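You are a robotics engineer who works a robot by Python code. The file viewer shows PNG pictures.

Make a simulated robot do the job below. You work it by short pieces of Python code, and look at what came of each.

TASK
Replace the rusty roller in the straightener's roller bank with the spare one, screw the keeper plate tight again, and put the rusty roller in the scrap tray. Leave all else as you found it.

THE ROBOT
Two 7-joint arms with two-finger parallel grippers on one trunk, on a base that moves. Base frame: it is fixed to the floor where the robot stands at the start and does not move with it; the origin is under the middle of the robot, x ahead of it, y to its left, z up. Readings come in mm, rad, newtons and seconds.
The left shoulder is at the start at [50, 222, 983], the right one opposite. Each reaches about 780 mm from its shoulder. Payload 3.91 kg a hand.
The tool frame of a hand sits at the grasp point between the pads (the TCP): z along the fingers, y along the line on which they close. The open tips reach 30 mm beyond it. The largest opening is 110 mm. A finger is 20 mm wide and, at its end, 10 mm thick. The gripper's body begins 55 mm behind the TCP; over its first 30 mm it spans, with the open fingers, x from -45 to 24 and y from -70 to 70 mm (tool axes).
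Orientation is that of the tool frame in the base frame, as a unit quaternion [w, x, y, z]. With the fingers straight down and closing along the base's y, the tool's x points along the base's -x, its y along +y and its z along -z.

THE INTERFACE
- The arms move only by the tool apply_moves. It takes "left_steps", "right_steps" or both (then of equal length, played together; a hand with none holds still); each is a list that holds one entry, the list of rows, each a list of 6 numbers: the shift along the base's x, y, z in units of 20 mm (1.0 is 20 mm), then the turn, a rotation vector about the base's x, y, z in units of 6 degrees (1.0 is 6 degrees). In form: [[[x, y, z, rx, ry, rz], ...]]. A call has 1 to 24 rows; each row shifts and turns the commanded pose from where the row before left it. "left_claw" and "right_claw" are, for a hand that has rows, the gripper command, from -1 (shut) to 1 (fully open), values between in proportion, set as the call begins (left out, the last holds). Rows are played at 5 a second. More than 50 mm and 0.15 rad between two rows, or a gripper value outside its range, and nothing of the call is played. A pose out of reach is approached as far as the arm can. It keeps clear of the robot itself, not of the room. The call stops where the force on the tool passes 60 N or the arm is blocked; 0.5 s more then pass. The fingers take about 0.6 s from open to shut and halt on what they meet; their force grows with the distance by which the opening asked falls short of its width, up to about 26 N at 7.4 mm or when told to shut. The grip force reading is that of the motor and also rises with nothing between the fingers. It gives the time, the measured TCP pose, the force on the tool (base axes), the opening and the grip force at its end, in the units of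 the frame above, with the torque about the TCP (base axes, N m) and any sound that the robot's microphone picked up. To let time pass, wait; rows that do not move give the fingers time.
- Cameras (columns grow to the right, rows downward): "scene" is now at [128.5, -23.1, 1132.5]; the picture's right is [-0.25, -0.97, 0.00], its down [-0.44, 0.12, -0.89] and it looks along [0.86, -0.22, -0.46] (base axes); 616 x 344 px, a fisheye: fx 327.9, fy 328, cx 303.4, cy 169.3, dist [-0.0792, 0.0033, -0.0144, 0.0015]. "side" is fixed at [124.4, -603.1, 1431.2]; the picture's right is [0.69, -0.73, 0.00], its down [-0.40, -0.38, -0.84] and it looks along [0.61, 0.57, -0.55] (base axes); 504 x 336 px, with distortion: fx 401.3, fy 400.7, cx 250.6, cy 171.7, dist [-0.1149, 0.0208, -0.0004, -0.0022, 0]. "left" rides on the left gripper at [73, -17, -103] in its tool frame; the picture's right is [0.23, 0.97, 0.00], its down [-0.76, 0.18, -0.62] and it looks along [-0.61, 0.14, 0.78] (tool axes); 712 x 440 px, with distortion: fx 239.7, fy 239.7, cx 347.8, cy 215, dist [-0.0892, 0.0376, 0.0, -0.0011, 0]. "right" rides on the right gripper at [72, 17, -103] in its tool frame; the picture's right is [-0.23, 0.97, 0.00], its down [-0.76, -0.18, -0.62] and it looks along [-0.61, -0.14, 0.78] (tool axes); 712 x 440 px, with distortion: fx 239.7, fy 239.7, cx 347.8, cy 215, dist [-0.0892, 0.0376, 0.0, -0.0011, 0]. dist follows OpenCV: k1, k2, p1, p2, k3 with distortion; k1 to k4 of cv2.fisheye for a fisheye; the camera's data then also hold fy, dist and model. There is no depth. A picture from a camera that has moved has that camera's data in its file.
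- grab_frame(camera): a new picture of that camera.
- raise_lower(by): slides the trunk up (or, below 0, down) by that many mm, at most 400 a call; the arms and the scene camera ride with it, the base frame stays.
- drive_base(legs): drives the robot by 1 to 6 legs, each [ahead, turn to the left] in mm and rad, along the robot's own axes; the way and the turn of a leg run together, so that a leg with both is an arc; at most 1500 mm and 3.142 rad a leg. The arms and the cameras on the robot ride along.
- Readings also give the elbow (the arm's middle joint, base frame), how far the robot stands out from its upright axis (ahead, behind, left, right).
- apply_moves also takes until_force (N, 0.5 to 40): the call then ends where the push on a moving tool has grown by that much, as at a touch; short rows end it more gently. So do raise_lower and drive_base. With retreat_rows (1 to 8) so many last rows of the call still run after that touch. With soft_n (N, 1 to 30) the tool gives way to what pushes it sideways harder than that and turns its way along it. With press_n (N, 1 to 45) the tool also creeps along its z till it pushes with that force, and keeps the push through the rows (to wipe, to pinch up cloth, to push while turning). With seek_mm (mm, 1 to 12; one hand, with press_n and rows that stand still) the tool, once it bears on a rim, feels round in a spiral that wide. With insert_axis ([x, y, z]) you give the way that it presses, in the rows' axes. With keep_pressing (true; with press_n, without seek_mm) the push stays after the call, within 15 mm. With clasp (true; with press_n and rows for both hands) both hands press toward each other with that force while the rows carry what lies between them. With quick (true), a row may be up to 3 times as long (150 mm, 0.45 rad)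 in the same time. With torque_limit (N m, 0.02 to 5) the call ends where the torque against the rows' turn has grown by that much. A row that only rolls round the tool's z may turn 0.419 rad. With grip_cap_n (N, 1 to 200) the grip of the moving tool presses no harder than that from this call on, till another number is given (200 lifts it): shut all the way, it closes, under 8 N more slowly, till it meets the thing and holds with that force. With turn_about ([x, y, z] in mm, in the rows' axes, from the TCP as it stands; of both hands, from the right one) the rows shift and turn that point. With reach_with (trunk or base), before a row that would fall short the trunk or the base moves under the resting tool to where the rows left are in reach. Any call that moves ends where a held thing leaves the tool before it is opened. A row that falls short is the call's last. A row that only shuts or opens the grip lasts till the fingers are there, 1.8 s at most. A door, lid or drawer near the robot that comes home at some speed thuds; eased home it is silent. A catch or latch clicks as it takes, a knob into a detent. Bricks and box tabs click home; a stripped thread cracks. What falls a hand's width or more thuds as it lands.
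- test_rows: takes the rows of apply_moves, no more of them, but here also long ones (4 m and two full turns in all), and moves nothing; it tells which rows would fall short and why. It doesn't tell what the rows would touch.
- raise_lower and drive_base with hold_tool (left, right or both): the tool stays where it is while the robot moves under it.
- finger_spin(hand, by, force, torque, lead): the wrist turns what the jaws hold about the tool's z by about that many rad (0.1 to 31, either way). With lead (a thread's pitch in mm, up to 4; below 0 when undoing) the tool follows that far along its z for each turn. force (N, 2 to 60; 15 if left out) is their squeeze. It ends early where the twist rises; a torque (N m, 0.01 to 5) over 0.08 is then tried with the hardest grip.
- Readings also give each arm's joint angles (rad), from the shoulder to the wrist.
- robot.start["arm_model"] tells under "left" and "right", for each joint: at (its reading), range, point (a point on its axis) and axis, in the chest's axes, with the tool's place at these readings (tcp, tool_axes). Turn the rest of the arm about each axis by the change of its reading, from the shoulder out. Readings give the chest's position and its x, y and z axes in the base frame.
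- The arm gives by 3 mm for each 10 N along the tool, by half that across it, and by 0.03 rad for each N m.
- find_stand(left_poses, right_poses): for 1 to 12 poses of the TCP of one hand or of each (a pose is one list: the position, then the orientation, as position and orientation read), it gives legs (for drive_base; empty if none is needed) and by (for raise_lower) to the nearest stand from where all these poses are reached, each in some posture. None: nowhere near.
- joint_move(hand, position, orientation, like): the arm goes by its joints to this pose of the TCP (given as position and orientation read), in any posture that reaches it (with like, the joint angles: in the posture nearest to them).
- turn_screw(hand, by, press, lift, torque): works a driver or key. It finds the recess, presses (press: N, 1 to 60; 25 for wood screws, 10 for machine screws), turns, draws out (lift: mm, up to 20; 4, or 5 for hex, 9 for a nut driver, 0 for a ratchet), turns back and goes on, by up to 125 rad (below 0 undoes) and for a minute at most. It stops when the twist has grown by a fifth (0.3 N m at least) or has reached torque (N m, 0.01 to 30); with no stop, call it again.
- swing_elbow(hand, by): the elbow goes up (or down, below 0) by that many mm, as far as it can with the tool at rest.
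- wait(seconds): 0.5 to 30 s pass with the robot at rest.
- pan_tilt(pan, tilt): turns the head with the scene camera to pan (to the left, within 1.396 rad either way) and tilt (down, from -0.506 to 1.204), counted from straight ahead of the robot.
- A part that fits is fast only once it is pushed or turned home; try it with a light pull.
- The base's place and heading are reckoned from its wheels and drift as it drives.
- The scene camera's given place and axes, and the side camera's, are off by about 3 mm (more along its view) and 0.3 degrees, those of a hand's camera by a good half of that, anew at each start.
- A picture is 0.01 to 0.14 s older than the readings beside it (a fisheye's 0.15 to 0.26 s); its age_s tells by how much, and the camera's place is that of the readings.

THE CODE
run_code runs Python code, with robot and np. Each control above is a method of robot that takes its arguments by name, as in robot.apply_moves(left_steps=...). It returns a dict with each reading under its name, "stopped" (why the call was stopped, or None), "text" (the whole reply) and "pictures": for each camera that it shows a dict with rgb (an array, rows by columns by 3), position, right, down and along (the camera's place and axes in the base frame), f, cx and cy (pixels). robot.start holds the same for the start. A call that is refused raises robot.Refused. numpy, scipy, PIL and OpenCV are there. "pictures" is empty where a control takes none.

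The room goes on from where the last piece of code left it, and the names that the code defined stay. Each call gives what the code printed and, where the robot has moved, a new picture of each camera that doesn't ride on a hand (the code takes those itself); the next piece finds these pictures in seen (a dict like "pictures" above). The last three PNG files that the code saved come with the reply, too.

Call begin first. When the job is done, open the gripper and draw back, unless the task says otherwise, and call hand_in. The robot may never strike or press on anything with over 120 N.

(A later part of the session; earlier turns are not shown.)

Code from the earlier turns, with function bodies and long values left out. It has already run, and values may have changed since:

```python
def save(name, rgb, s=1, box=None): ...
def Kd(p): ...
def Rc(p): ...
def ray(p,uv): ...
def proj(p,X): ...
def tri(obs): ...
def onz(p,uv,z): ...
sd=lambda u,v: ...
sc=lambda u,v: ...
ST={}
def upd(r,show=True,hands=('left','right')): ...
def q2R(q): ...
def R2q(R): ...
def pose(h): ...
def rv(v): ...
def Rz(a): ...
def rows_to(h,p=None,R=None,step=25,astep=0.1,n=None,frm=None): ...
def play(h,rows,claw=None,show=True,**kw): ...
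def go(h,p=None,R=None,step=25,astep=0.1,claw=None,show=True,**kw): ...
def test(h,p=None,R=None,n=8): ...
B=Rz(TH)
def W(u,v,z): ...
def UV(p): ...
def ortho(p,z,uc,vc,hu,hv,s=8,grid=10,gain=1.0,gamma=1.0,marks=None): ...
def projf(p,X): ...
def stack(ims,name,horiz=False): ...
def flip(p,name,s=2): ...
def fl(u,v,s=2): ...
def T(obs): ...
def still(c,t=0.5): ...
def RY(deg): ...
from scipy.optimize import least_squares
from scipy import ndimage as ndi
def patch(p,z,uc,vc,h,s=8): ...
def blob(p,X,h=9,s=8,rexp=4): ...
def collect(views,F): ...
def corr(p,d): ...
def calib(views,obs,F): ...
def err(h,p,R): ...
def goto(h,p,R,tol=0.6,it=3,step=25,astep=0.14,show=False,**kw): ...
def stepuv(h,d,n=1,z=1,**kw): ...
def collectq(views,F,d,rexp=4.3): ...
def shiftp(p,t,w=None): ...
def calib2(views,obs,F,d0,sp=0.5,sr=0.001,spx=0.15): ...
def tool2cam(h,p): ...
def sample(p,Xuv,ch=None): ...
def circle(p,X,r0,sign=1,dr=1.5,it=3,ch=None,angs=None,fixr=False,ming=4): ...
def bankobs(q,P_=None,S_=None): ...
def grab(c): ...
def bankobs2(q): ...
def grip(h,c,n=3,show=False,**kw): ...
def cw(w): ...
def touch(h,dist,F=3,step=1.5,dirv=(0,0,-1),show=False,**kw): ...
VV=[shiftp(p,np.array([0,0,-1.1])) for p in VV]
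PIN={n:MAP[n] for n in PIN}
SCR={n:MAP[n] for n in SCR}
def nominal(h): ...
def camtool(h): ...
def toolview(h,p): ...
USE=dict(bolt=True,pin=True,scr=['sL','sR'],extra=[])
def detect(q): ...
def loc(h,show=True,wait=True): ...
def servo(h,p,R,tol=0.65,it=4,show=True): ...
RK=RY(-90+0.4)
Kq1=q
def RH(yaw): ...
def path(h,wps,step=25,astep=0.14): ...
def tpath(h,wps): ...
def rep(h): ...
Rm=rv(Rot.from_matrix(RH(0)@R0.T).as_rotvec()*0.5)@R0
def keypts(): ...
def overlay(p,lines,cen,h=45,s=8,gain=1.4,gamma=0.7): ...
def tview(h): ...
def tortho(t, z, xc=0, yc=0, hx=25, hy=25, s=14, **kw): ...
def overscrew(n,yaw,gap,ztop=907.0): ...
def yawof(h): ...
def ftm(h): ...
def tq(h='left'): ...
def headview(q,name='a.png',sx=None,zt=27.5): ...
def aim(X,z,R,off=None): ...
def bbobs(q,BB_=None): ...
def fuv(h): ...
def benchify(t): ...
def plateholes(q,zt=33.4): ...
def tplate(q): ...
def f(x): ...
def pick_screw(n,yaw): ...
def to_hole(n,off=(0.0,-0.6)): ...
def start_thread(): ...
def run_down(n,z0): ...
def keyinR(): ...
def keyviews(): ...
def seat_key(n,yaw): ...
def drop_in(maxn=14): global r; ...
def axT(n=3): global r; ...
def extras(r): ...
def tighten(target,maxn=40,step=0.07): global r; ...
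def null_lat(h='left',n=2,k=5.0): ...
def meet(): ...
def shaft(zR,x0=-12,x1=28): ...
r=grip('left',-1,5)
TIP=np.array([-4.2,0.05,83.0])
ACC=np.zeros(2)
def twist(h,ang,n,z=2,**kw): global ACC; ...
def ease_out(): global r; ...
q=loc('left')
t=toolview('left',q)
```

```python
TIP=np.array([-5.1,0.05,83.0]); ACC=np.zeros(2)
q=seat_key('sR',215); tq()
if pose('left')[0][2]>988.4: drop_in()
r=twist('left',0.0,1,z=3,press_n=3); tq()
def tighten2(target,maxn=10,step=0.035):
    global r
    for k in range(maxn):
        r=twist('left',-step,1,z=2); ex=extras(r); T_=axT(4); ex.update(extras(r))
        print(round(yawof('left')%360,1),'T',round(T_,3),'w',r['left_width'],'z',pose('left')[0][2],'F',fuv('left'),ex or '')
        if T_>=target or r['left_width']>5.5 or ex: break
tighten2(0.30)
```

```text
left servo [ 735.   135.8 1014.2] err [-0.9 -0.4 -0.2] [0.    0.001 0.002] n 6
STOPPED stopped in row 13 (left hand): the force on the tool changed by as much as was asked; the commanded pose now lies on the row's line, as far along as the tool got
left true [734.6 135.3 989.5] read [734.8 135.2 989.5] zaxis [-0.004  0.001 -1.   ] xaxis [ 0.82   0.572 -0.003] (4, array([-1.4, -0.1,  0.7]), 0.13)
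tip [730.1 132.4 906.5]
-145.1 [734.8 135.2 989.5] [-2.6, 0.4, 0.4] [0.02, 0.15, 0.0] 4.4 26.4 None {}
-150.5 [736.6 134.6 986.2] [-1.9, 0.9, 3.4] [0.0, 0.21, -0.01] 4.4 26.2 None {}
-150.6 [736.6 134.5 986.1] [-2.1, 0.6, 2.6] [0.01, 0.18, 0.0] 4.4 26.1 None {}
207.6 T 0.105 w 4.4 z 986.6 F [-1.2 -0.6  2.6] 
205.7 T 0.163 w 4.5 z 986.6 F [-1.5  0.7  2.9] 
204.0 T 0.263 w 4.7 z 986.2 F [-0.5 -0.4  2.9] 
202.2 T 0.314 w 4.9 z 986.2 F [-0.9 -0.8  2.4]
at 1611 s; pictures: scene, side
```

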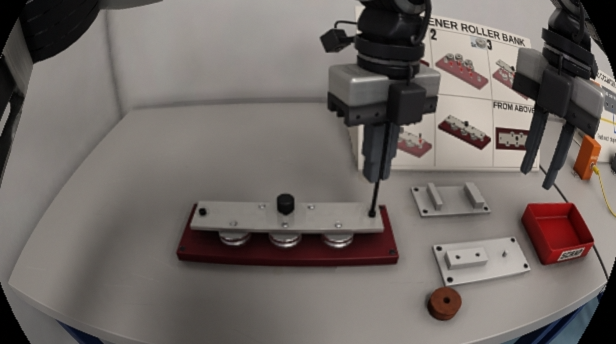

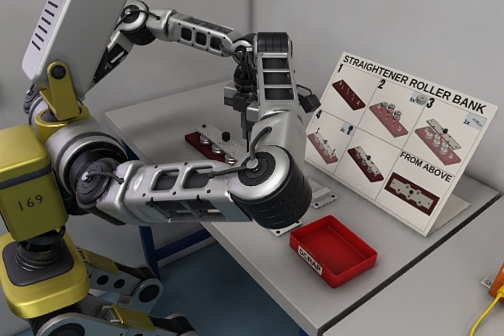

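```python
yR=ease_out()
go('left',W(700,230,1060),RY(110),astep=0.14,show=False)
go('left',W(680,262,1090),RY(0),astep=0.14,show=False)
go('right',W(680,40,1030),RY(-240),astep=0.14,show=False)
grip('right',cw(24),2)
go('right',W(680,100,1030),Rm,astep=0.12,show=False)
go('right',W(680,150,1030),RH(0),astep=0.12,show=False)
go('left',W(675,233,1080),RY(0),astep=0.14,show=False)
go('right',W(680,186,1030),RH(0),step=10,show=False);rep('right');rep('left')
print(keyinR()); k=shaft(47)
tortho(tview('right'),47,5,0,35,20,s=10,gain=1.3).save('a.png')
```

```text
-150.0 [735.8 135.8 986.6] [0.1, 1.0, 2.5] [0.03, 0.03, -0.02] 4.8 25.9 None {}
rest torque 0.004
-150.0 [736.7 136.9 996.1] [0.4, 0.4, 0.2] [0.0, 0.02, 0.02] 4.7 25.7 None {}
right [ 678.9  186.2 1030.9] elbow [ 527.5 -251.  1011. ] [1.365, 1.031, -1.374, 2.114, -0.209, 0.49, 1.716] w 23.5 F [0.3, 0.3, 0.2] chest [ 301.8  213.5 1041.6]
left [ 674.7  234.1 1080.4] elbow [ 591.   502.  1199.6] [2.15, 0.272, -1.518, 1.552, -1.012, 1.768, -1.813] w 4.7 F [0.2, 0.3, -0.4] chest [ 301.8  213.5 1041.6]
[[ 33.6  -1.2  47.6]
 [-19.4  -0.6  47.8]]
shaft y = -1.76 + -0.0091 x 20
at 1633 s; pictures: scene, side, a.png
```

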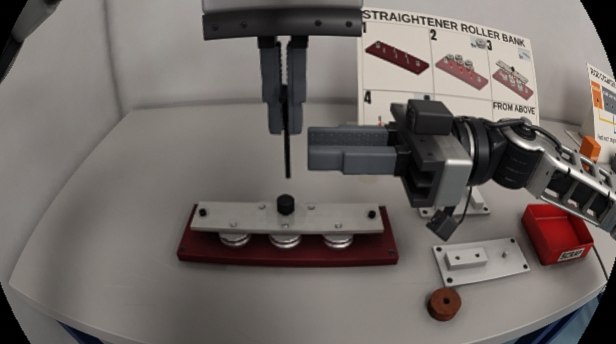

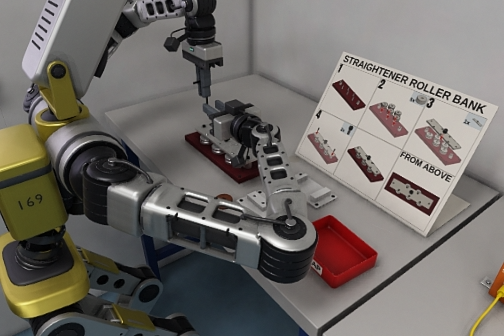

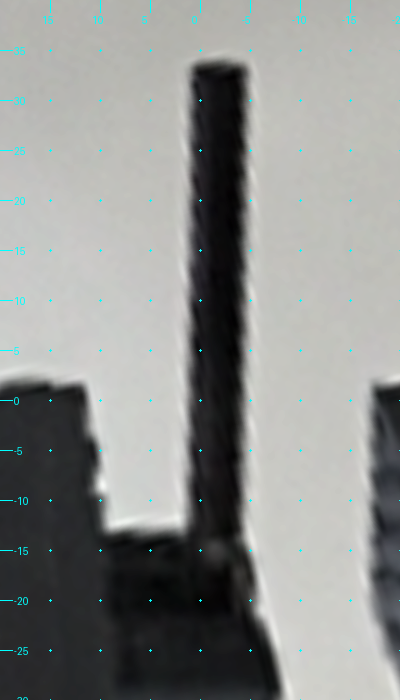

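```python
stepuv('right',[1.0,0,0],z=1)
stepuv('right',[0,26,0],n=8,until_force=3); grip('right',cw(13),3); print(keyinR())
k=shaft(22,x0=0,x1=30)
dy=k[1]+0.55
if abs(dy)>0.8: stepuv('right',[-round(dy),0,0],z=2); k=shaft(22,x0=0,x1=30)
r=grip('right',-1,5,grip_cap_n=200); upd(r)
if 3<r['right_width']<6.5 and r['right_grasp_force']>20:
    grip('left',cw(26),4); keyviews()
```

```text
[[ 32.7  -0.   22.1]
 [-20.3   0.8  22.3]]
shaft y = -0.17 + -0.0138 x 15
l p [706.1, 108.7, 1080.4] q [0.001, 0.093, 0.996, -0.001] F [1.8, 0.6, 0.0] T [0.04, 0.13, 0.01] w 4.7 g 25.8
r p [706.9, 86.0, 1030.0] q [0.544, -0.453, 0.543, 0.452] F [-0.7, 0.7, 0.1] T [-0.05, -0.2, 0.03] w 4.8 g 25.6
   {'time_s': 1637.9, "right joints allow a turn about the tool's z of": [2.443, -5.585]}
at 1640 s; pictures: scene, side, a.png
```

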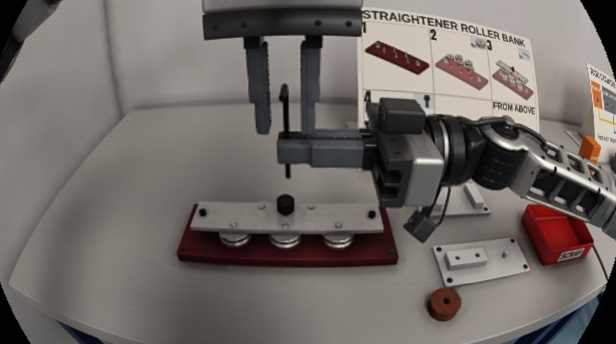

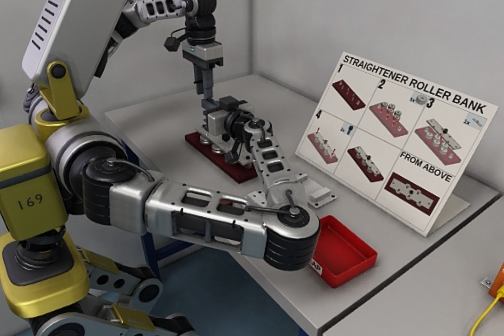

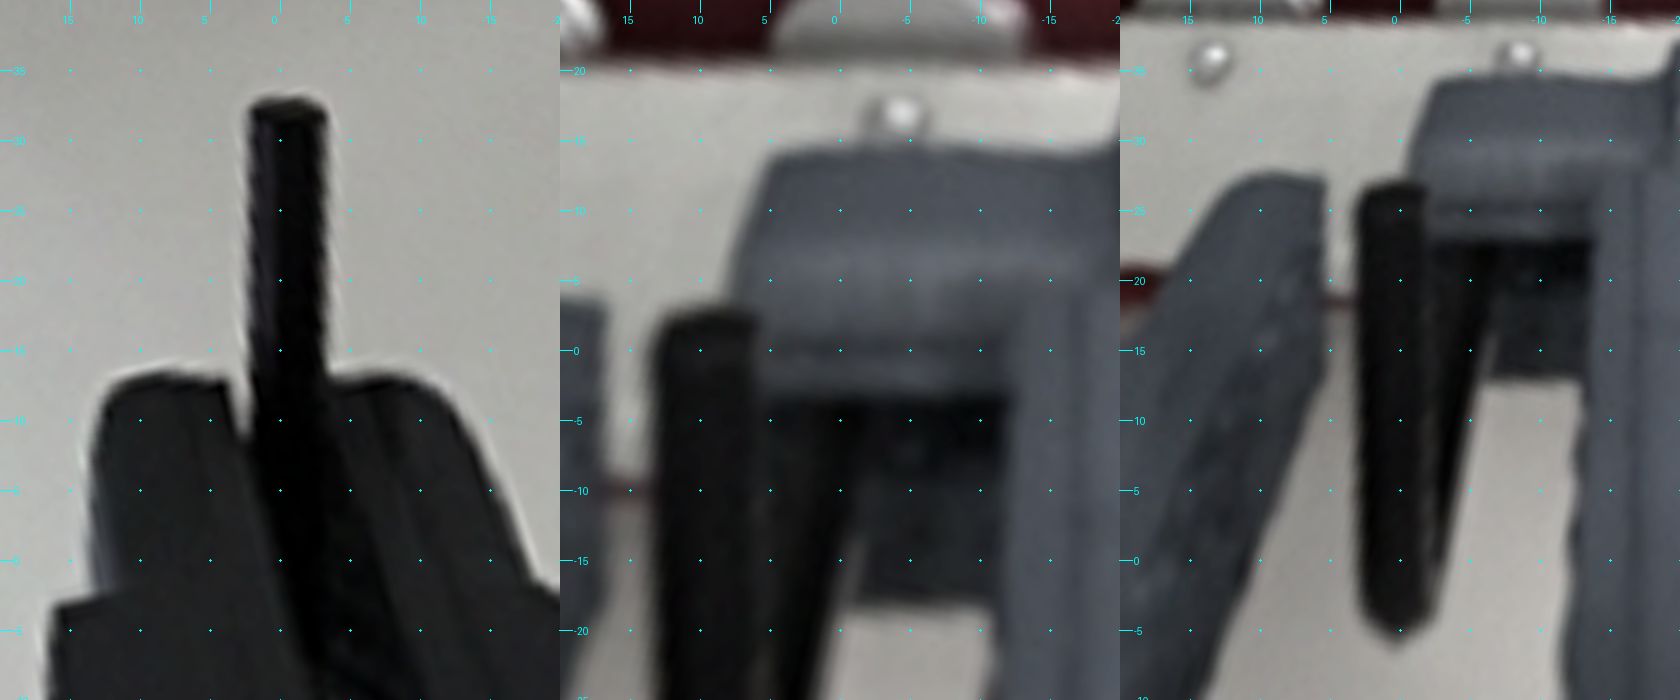

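```python
touch('left',50,F=3,step=4,dirv=(0,0,1)); 
go('left',W(690,300,1150),RY(0),show=False); go('left',W(730,420,1120),RY(30),show=False); rep('left'); rep('right')
go('right',W(680,145,1030),Rm,astep=0.12,show=False)
go('right',W(680,80,1030),RY(-240),astep=0.12,show=False)
go('right',W(690,20,1020),RY(-160),astep=0.14,show=False)
go('right',W(760,-5,990),RK,astep=0.14,show=False)
USE.update(scr=['sL','sR'],bolt=True)
go('right',W(786,-5,930),RK,step=10,show=False)
q=servo('right',W(786,-5,925),RK,tol=0.6,it=4); print(ST['right_width'])
stack([tortho(toolview('right',q),22,-10,10,50,35,s=8,gain=1.3),tortho(toolview('right',Kq1),22,-10,10,50,35,s=8,gain=1.3)],'a.png',True)
```

```text
left [ 732.1  418.1 1118.9] elbow [ 525.6  597.3 1219.3] [2.377, 0.62, -1.876, 1.422, -0.96, 1.855, -1.843] w 25.4 F [-0.1, -0.7, -0.1] chest [ 301.8  213.8 1039.5]
right [ 680.1  211.6 1030. ] elbow [ 547.2 -233.6 1008.4] [1.398, 0.949, -1.407, 2.107, -0.232, 0.408, 1.745] w 4.6 F [1.1, -0.2, 0.0] chest [ 301.8  213.8 1039.5]
right servo [786.5  -5.  924.6] err [-0.5  0.   0.4] [ 0.005  0.001 -0.002] n 1
4.6
at 1658 s; pictures: scene, side, a.png
```

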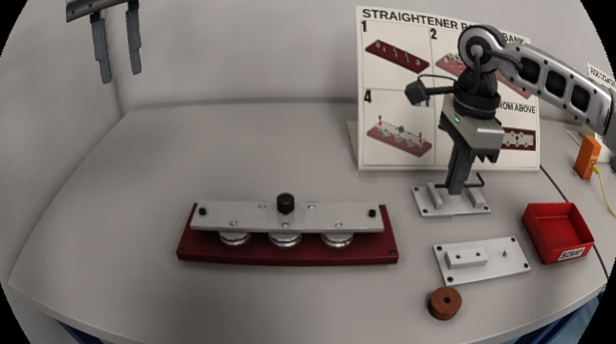

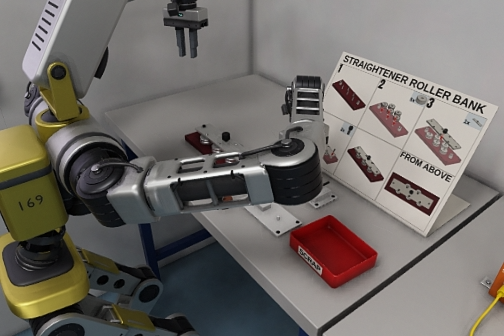

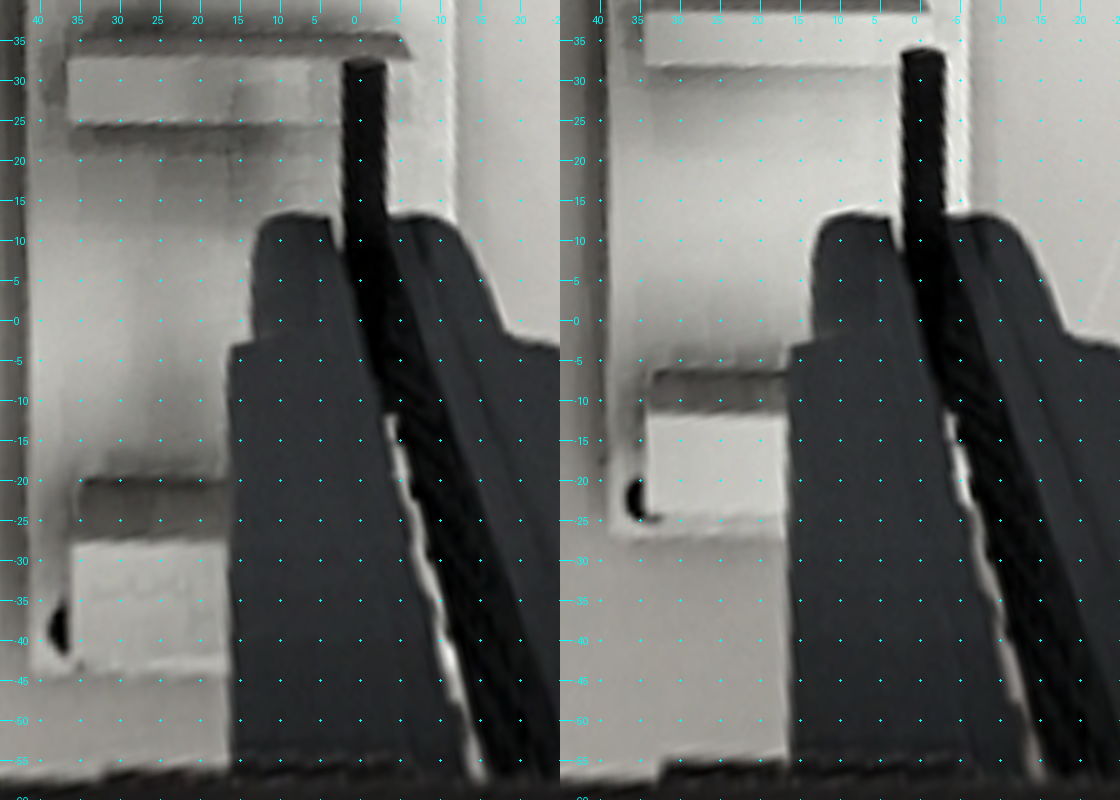

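```python
q=servo('right',W(786,-3.5,914),RK,tol=0.6,it=3)
r=touch('right',14,F=2,step=0.8); q=loc('right')
if r['stopped'] and q['TP'][2]<907.5:
    grip('right',cw(9),3); grip('right',cw(20),3)
    touch('right',20,F=3,step=2,dirv=(0,0,1)); stepuv('right',[0,0,30],n=3)
    go('right',W(800,-20,960),RY(0),astep=0.14,show=False); q=loc('right')
    stack([ortho(q,882.5,797,-19,35,65,8),ortho(VV[1],882.5,797,-19,35,65,8)],'a.png')
```

```text
right servo [785.9  -3.4 914.4] err [ 0.1 -0.1 -0.4] [-0.001 -0.003  0.004] n 3
STOPPED stopped in row 15 (right hand): the force on the tool changed by as much as was asked; the commanded pose now lies on the row's line, as far along as the tool got
right true [786.4  -3.1 904.1] read [787.3  -1.6 904.4] zaxis [-0.002 -0.001 -1.   ] xaxis [-0.003  1.    -0.001] (4, array([ 0.1,  0.4, -0. ]), 0.05)
right true [798.3 -19.7 959.2] read [800.7 -19.4 958.8] zaxis [-0.003 -0.001 -1.   ] xaxis [-1.    -0.001  0.003] (5, array([ 0.6, -0.1, -1.8]), 0.16)
at 1674 s; pictures: scene, side, a.png
```

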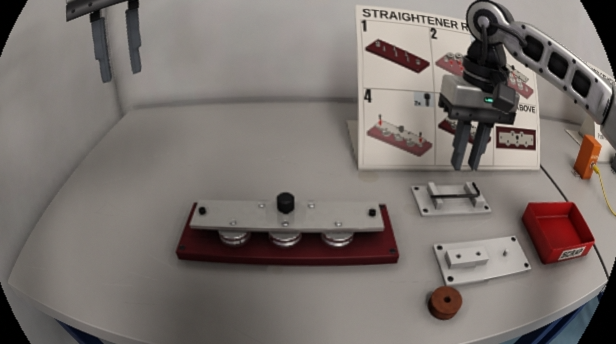

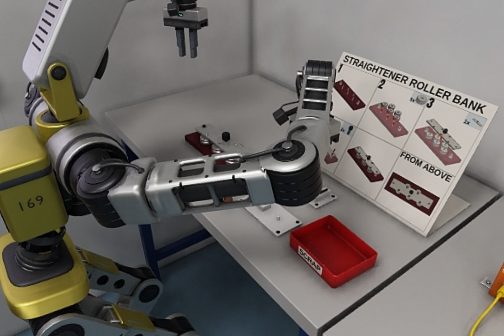

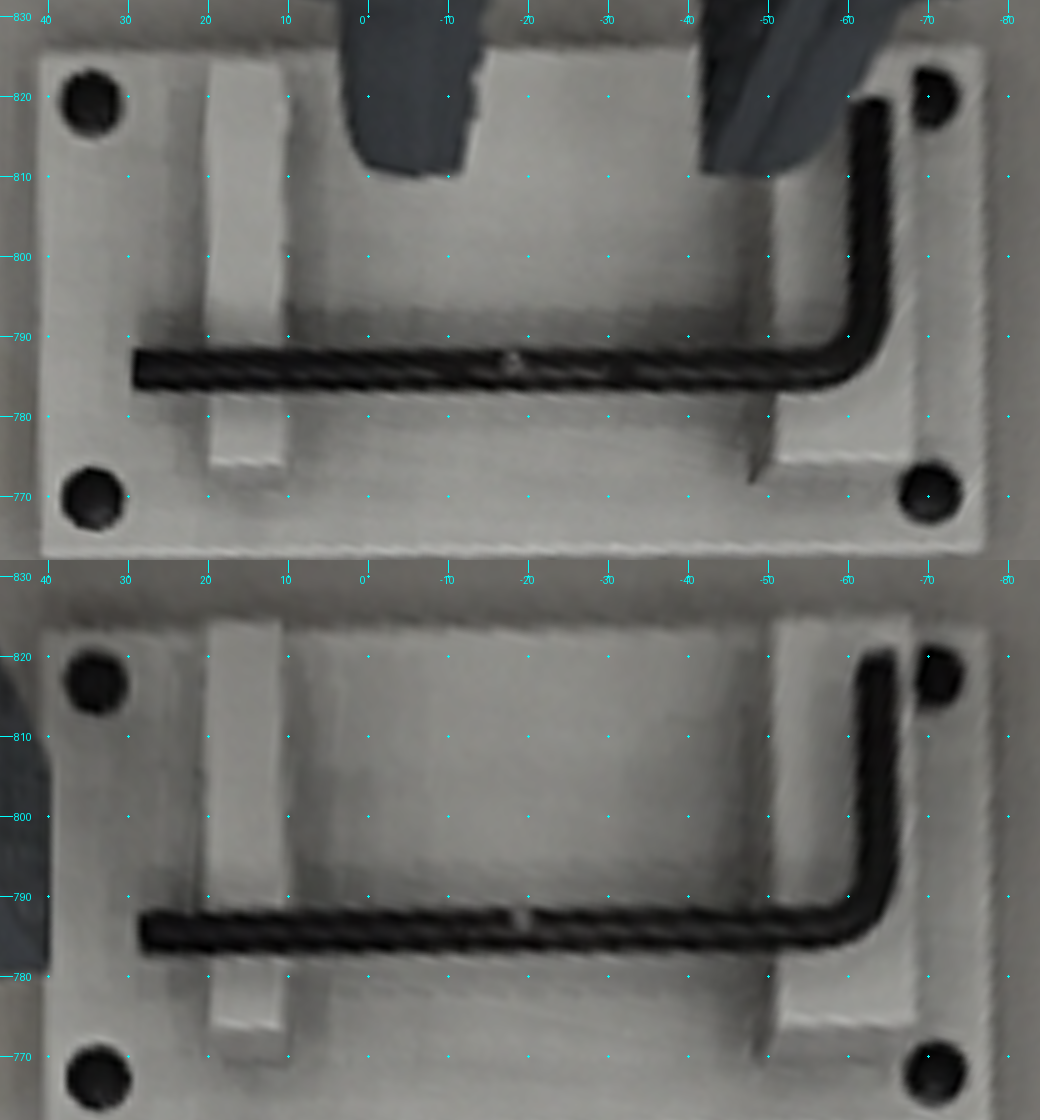

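```python
go('right',W(720,-160,1010),RY(0),show=False); qt=loc('right'); rep('right')
grip('right',cw(54),2)
go('right',W(640,50,975),RY(0),show=False); qr=loc('right')
stack([ortho(qt,896,690,-200,90,110,3.5,grid=20,gain=1.3),ortho(qr,876,608,55,35,35,9,grid=5,marks=[(607.5,54.4,20)])],'a.png',True)
```

```text
right true [ 717.6 -160.4 1009.5] read [ 719.2 -161.1 1010.3] zaxis [-0.002 -0.    -1.   ] xaxis [-1.     0.     0.002] (6, array([ 0.9, -0.4, -0.6]), 0.15)
right [ 719.2 -161.1 1010.3] elbow [ 478.  -273.9 1088.8] [1.988, 1.197, -1.56, 1.658, -1.374, 1.953, -2.623] w 20.4 F [-0.2, 0.5, -0.5] chest [ 301.9  212.9 1037.8]
right true [638.6  50.6 976.2] read [639.4  50.5 976.9] zaxis [-0.001  0.001 -1.   ] xaxis [-1.    -0.     0.001] (6, array([0.7, 0.1, 0.1]), 0.05)
at 1680 s; pictures: scene, side, a.png
```

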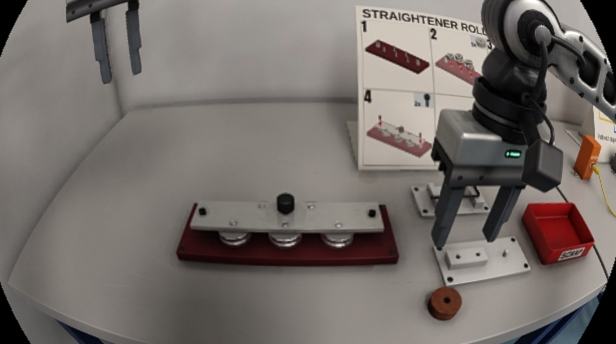

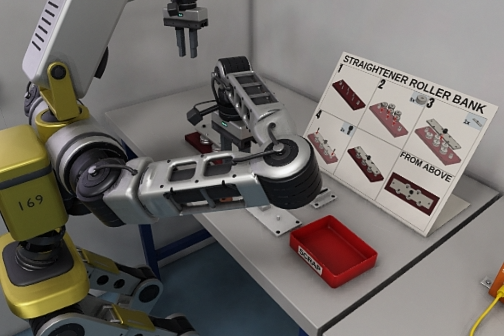

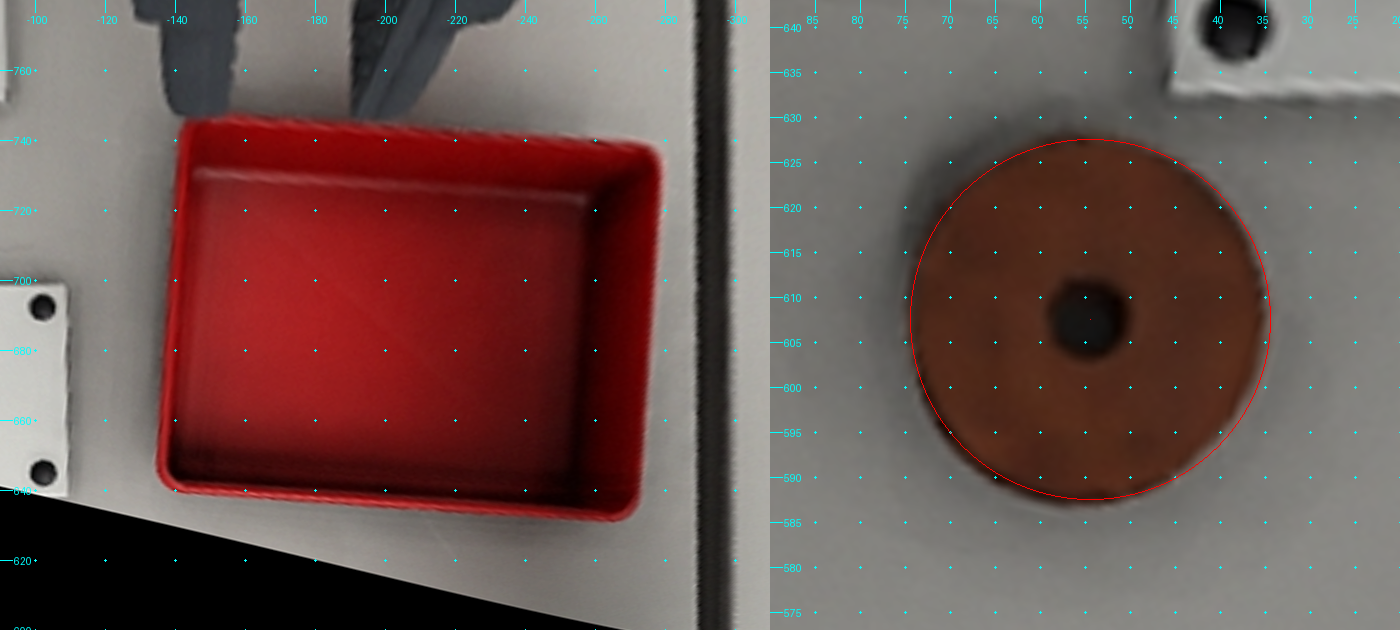

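```python
RU=np.array([607.5,54.7,876]); R=RY(0)
go('right',aim(RU,925,R),R,step=12,show=False)
q=servo('right',aim(RU,922,R),R,tol=0.9,it=2)
r=go('right',aim(RU,892.5,R),R,step=2.5,until_force=3,show=False); rep('right')
r=grip('right',-1,6,show=True)
if 36<r['right_width']<41:
    stepuv('right',[0,0,10],n=3); stepuv('right',[0,0,70],n=5)
    go('right',W(688,-203,972),RY(-15),step=20,show=False); rep('right')
    r=go('right',W(688,-203,905),RY(-15),step=5,until_force=3,show=False)
    if not r['stopped']: r=touch('right',16,F=2.5,step=1.0)
    rep('right'); q=loc('right'); flip(q,'a.png')
```

```text
right servo [608.2  56.2 920.9] err [-0.7 -0.9  1.1] [ 0.    -0.002 -0.001] n 2
right [607.1  55.7 892. ] elbow [ 556.5 -226.3 1088.4] [1.843, 0.913, -1.665, 2.351, -1.367, 1.541, -1.696] w 54.3 F [0.0, -0.3, 0.5] chest [ 303.   213.1 1035.6]
r p [607.1, -54.6, 892.0] q [0.0, 0.091, 0.996, 0.0] F [0.1, 0.3, -0.2] T [-0.02, 0.0, 0.01] w 39.1 g 25.5
   {'time_s': 1688.6, "right joints allow a turn about the tool's z of": [4.712, -1.222]}
right [ 688.5 -203.4  969.3] elbow [ 428.4 -294.9 1070.4] [1.944, 1.388, -1.602, 1.768, -1.44, 1.887, -2.464] w 39.1 F [0.1, 0.3, -2.1] chest [ 303.4  212.9 1041.3]
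STOPPED stopped in row 11 (right hand): the force on the tool changed by as much as was asked; the commanded pose now lies on the row's line, as far along as the tool got
right [ 688.5 -202.9  896. ] elbow [ 419.2 -298.  1052.8] [1.791, 1.443, -1.663, 1.831, -1.508, 1.682, -2.471] w 39.1 F [-0.9, -0.6, 0.0] chest [ 303.4  212.9 1041.3]
right true [ 688.3 -203.6  896.4] read [ 688.5 -202.9  896. ] zaxis [ 0.002  0.004 -1.   ] xaxis [-0.966  0.257 -0.001] (1, array([-1. , -0.4, -0.6]), 0.02)
at 1701 s; pictures: scene, side, a.png
```

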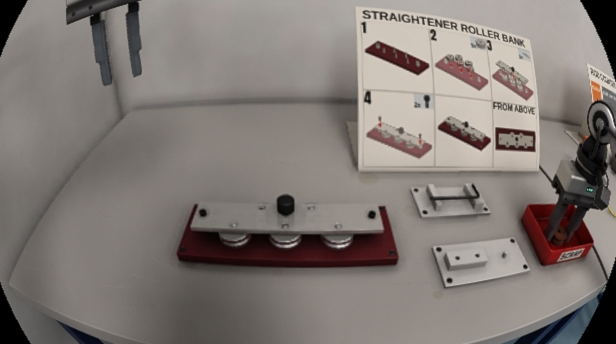

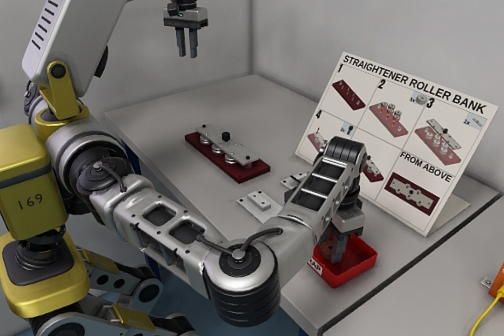

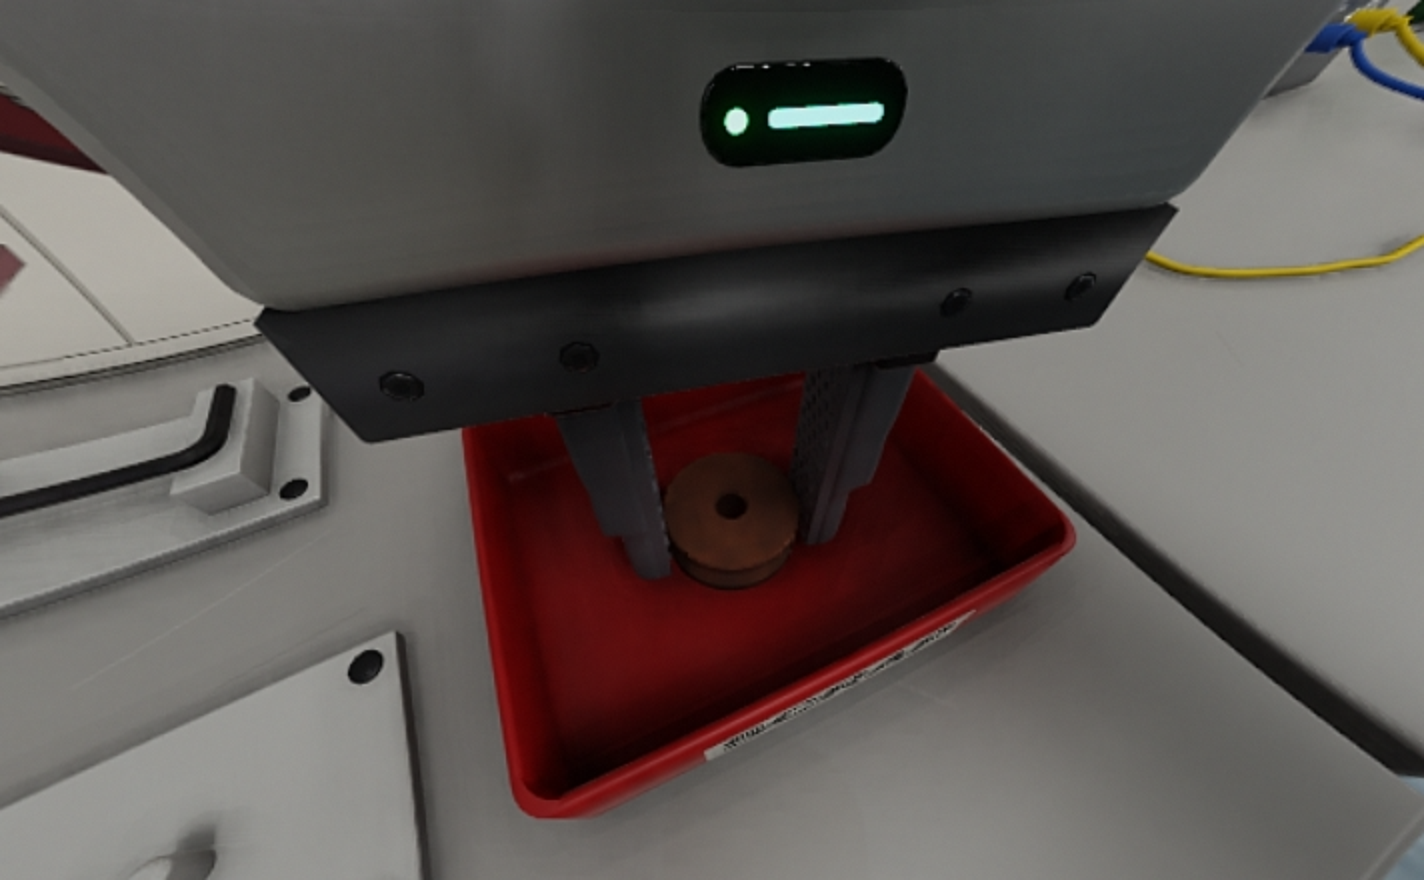

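```python
grip('right',cw(54),3); stepuv('right',[0,0,20],n=4); stepuv('right',[0,0,80],n=5)
qt2=loc('right')
go('right',W(700,60,1010),RY(0),show=False)
FV=[]
for (u,v,z,yw) in [(770,150,990,0),(690,170,985,0),(760,240,990,0),(690,300,985,0),(770,330,990,0)]:
    go('right',W(u,v,z),RY(yw),show=False); FV.append(loc('right',show=False))
go('right',W(640,240,965),RY(0),show=False); qf=loc('right',show=False)
for n,X in SCR.items():
    ob=[(q,b[0]) for q in FV for b in [blob(q,X,h=9.5,rexp=5.4)] if b]
    Y,e=tri(ob); print(n,UV(Y),'at first',X.round(1),e)
for n,X in PIN.items():
    ob=[(q,c[0]) for q in FV for c in [circle(q,X,4.75,1,2.0)] if c and c[1][3]<0.15]
    if len(ob)>1: Y,e=tri(ob); print(n,UV(Y),'at first z',round(X[2],1))
flip(qf,'a.png'); ortho(qt2,896,690,-200,90,110,3.5,grid=20,gain=1.3).save('b.png')
```

```text
right true [ 688.  -201.4  997. ] read [ 688.5 -201.5  997.7] zaxis [ 0.001  0.003 -1.   ] xaxis [-0.965  0.262 -0.   ] (4, array([0.6, 0.1, 0.4]), 0.12)
sL [728.4 348.7 903.8] at first [728.4 348.6 903.7] [0.1, 0.0, 0.1]
sR [729.9 132.4 903.7] at first [730.  132.4 903.6] [0.1, 0.0, 0.1, 0.0, 0.1]
pFL [712.  304.4 900.9] at first z 901.1
pFM [712.6 240.4 901. ] at first z 901.1
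pFR [712.9 176.3 900.9] at first z 901.0
pBL [746.4 272.6 900.8] at first z 901.0
pBR [746.8 208.5 900.8] at first z 900.8
at 1719 s; pictures: scene, side, a.png, b.png
```

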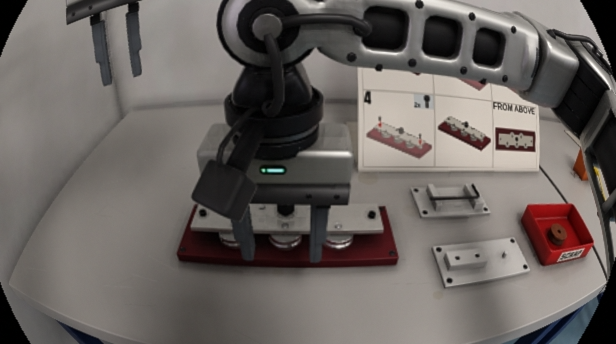

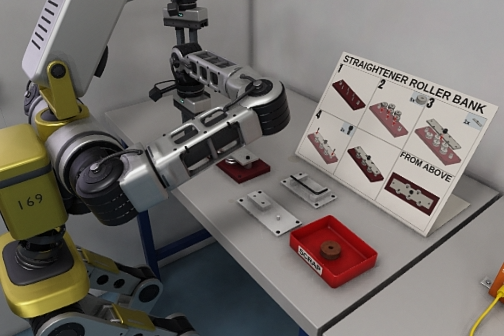

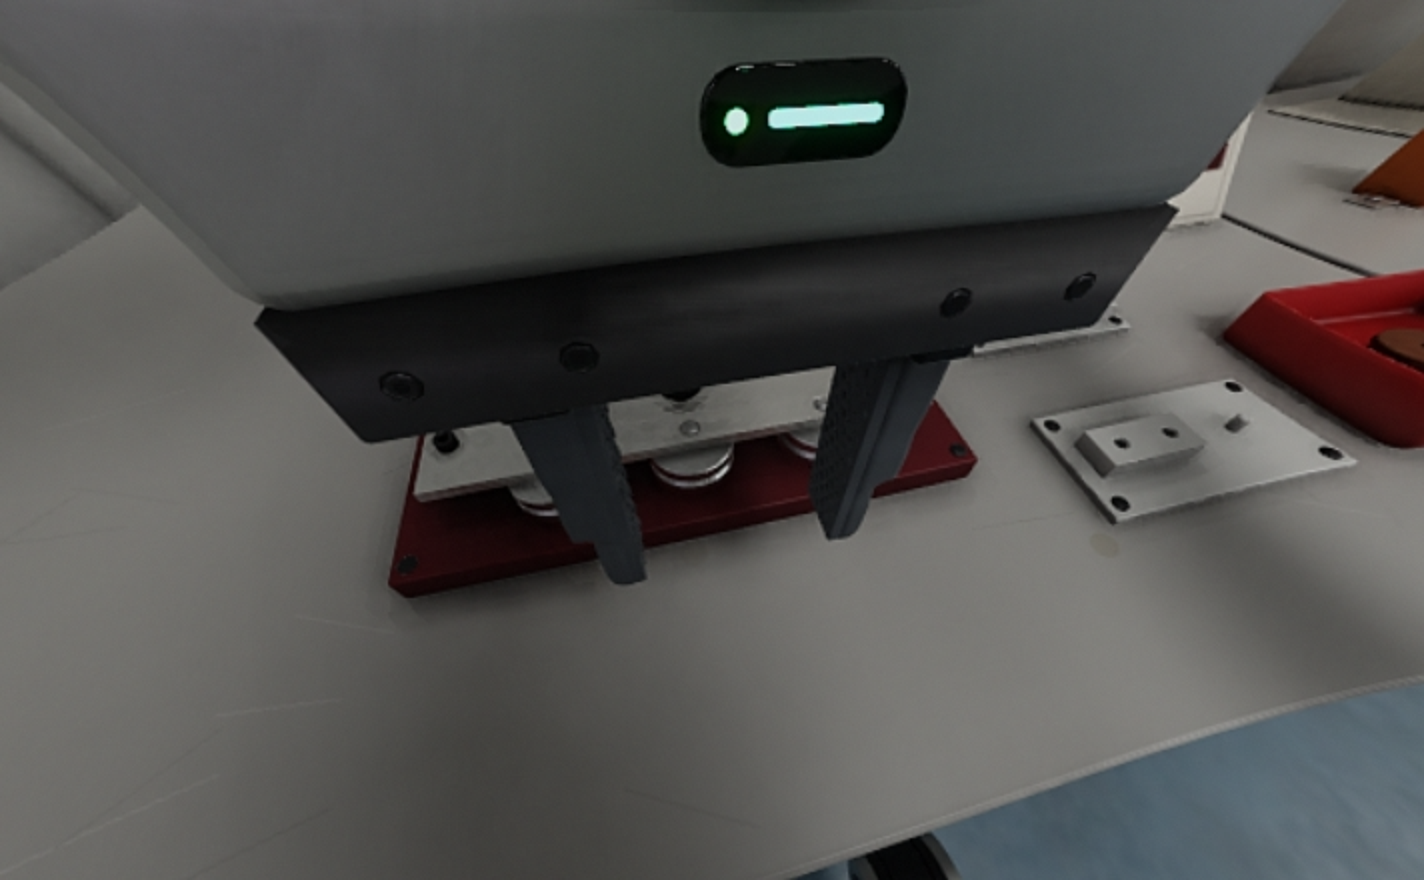

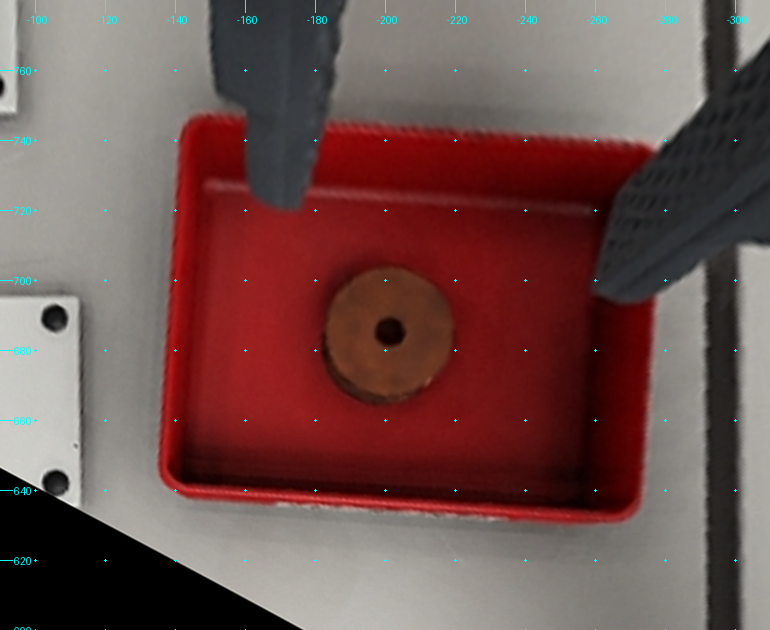

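```python
go('left',W(820,510,1100),RY(100),astep=0.14,show=False)
go('right',W(660,150,1000),RY(-90),astep=0.14,show=False); grip('right',1,3)
NEW=[]
for i,(u,v,z,yw) in enumerate([(740,60,985,-180),(730,130,990,-90),(770,150,990,0),(760,240,990,0),(770,330,990,0),(735,300,990,-90),(700,330,990,-180),(700,230,990,-180)]):
    go('right',VV[5+i]['position']-RY(yw)@camtool('right')[0],RY(yw),astep=0.14,show=False); NEW.append(loc('right',show=False))
def headfit(q,X):
    c=UV(q['position']*100)/100; z0=901.0
    def top(u,v,h): return np.array([u,v])+(np.array([u,v])-c[:2])*h/(c[2]-z0-h), (c[2]-z0)/(c[2]-z0-h)
    t0,_=top(X[0],X[1],6.0); m=(t0+X[:2])/2; tn=np.linalg.norm(t0-X[:2])/6
    b=blob(q,X,h=10.5,rexp=5.6)
    if b is None: return None
    m=m+np.array(b[1][:2])-X[:2]
    a=np.linspace(0,2*np.pi,90,endpoint=False); rr=np.arange(2.5,11.5,0.05)
    Xs=np.stack([m[0]+np.outer(np.cos(a),rr),m[1]+np.outer(np.sin(a),rr),np.full((90,len(rr)),z0)],-1)
    g,ok=sample(q,Xs)
    if not ok.all(): return None
    gr=ndi.gaussian_filter1d(g,5,axis=1,order=1,mode='nearest'); j=gr.argmax(1)
    re=np.array([(rr[max(0,k-14):k+15]*np.clip(gr[i,max(0,k-14):k+15],0,None)**2).sum()/(np.clip(gr[i,max(0,k-14):k+15],0,None)**2).sum() for i,k in enumerate(j)])
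    Pt=m+np.stack([np.cos(a),np.sin(a)],1)*re[:,None]
    def f(x):
        t,s_=top(x[0],x[1],x[3]); d=t-x[:2]; l=np.clip((Pt-x[:2])@d/(d@d),0,1)
        return np.linalg.norm(Pt-x[:2]-l[:,None]*d,axis=1)-x[2]*(1+(s_-1)*l)
    s=least_squares(f,[X[0],X[1],5,6],loss='soft_l1',f_scale=0.15)
    return s.x[3],s.x[2],tn,np.median(np.abs(s.fun))
for n,X in SCR.items():
    D=[]
    for i in range(8):
        a_,b_=headfit(VV[5+i],X),headfit(NEW[i],X)
        if a_ and b_: print(n,i,'tan %.2f'%a_[2],'h old %.2f new %.2f'%(a_[0],b_[0]),'r %.2f %.2f'%(a_[1],b_[1]),'res %.2f %.2f'%(a_[3],b_[3])); D.append((b_[0]-a_[0],a_[2]))
    D=np.array(D); w=np.minimum(D[:,1],0.7)**2; mu=(D[:,0]*w).sum()/w.sum(); print(n,'new-old',round(mu,3),'+-',round(np.sqrt((w*(D[:,0]-mu)**2).sum()/w.sum()/(len(D)-1)),3))
```

```text
sL 3 tan 0.54 h old 5.33 new 5.31 r 4.81 4.80 res 0.05 0.05
sL 4 tan 0.17 h old 6.36 new 4.63 r 4.72 4.86 res 0.05 0.06
sL 5 tan 0.18 h old 4.82 new 5.22 r 4.87 4.80 res 0.06 0.07
sL 6 tan 0.30 h old 4.82 new 5.42 r 4.84 4.80 res 0.07 0.07
sL 7 tan 0.77 h old 5.59 new 5.83 r 4.77 4.73 res 0.07 0.08
sL new-old 0.139 +- 0.187
sR 0 tan 0.68 h old 5.27 new 4.58 r 4.75 4.82 res 0.13 0.10
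sR 1 tan 0.38 h old 4.93 new 3.94 r 4.78 4.88 res 0.08 0.10
sR 2 tan 0.25 h old 4.66 new 4.76 r 4.83 4.84 res 0.06 0.07
sR 3 tan 0.71 h old 5.29 new 5.04 r 4.80 4.81 res 0.07 0.07
sR 4 tan 1.18 h old 5.60 new 5.46 r 4.81 4.79 res 0.12 0.09
sR 7 tan 0.47 h old 5.22 new 4.53 r 4.82 4.90 res 0.05 0.06
sR new-old -0.427 +- 0.133
at 1747 s; pictures: scene, side
```

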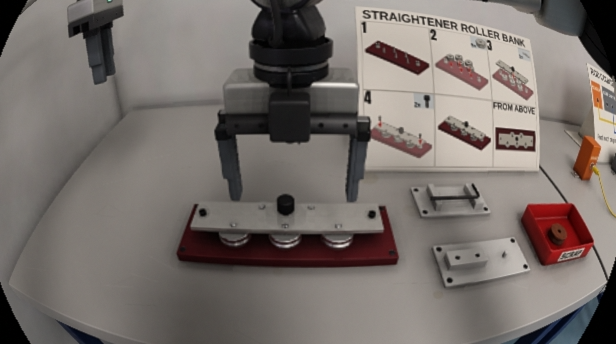

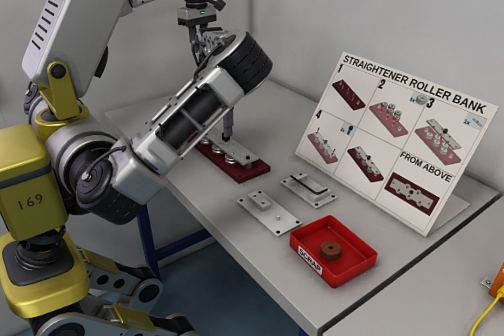

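```python
stepuv('right',[0,0,70],n=4)
go('right',W(640,-20,1100),RY(-90),astep=0.14,show=False); rep('right')
grip('left',1,3)
go('left',W(700,420,1120),RY(60),astep=0.14,show=False); rep('left')
upd(robot.pan_tilt(pan=0.9,tilt=1.0),False); pw=grab('scene')
upd(robot.pan_tilt(pan=-0.2,tilt=0.65),False); upd(robot.wait(seconds=2))
pe=grab('scene'); ps=grab('side')
save('a.png',pw['rgb'],2); save('b.png',pe['rgb'],2); save('c.png',ps['rgb'],3,(150,40,504,320))
```

```text
right [ 642.1  -20.8 1099.6] elbow [ 491.8 -238.4 1176.5] [2.388, 0.963, -1.698, 1.878, -0.937, 1.934, -0.548] w 109.9 F [0.2, 0.8, 0.3] chest [ 302.5  213.5 1040.1]
left [ 701.8  421.  1119.7] elbow [ 501.7  613.1 1228.9] [2.466, 0.684, -1.927, 1.569, -0.901, 1.824, -1.271] w 109.7 F [-0.2, 0.6, -0.6] chest [ 302.4  213.9 1041.9]
l p [766.3, 288.0, 1119.8] q [0.0, -0.42, 0.907, 0.002] F [0.2, 0.1, -0.2] T [-0.01, 0.01, 0.02] w 109.7 g 0.1
r p [627.9, -136.1, 1099.6] q [-0.001, 0.77, 0.638, 0.002] F [-0.8, -0.7, 0.1] T [-0.01, 0.0, -0.02] w 109.9 g 0.1
   {'time_s': 1759.3}
at 1759 s; pictures: scene, side, a.png, b.png, c.png
```

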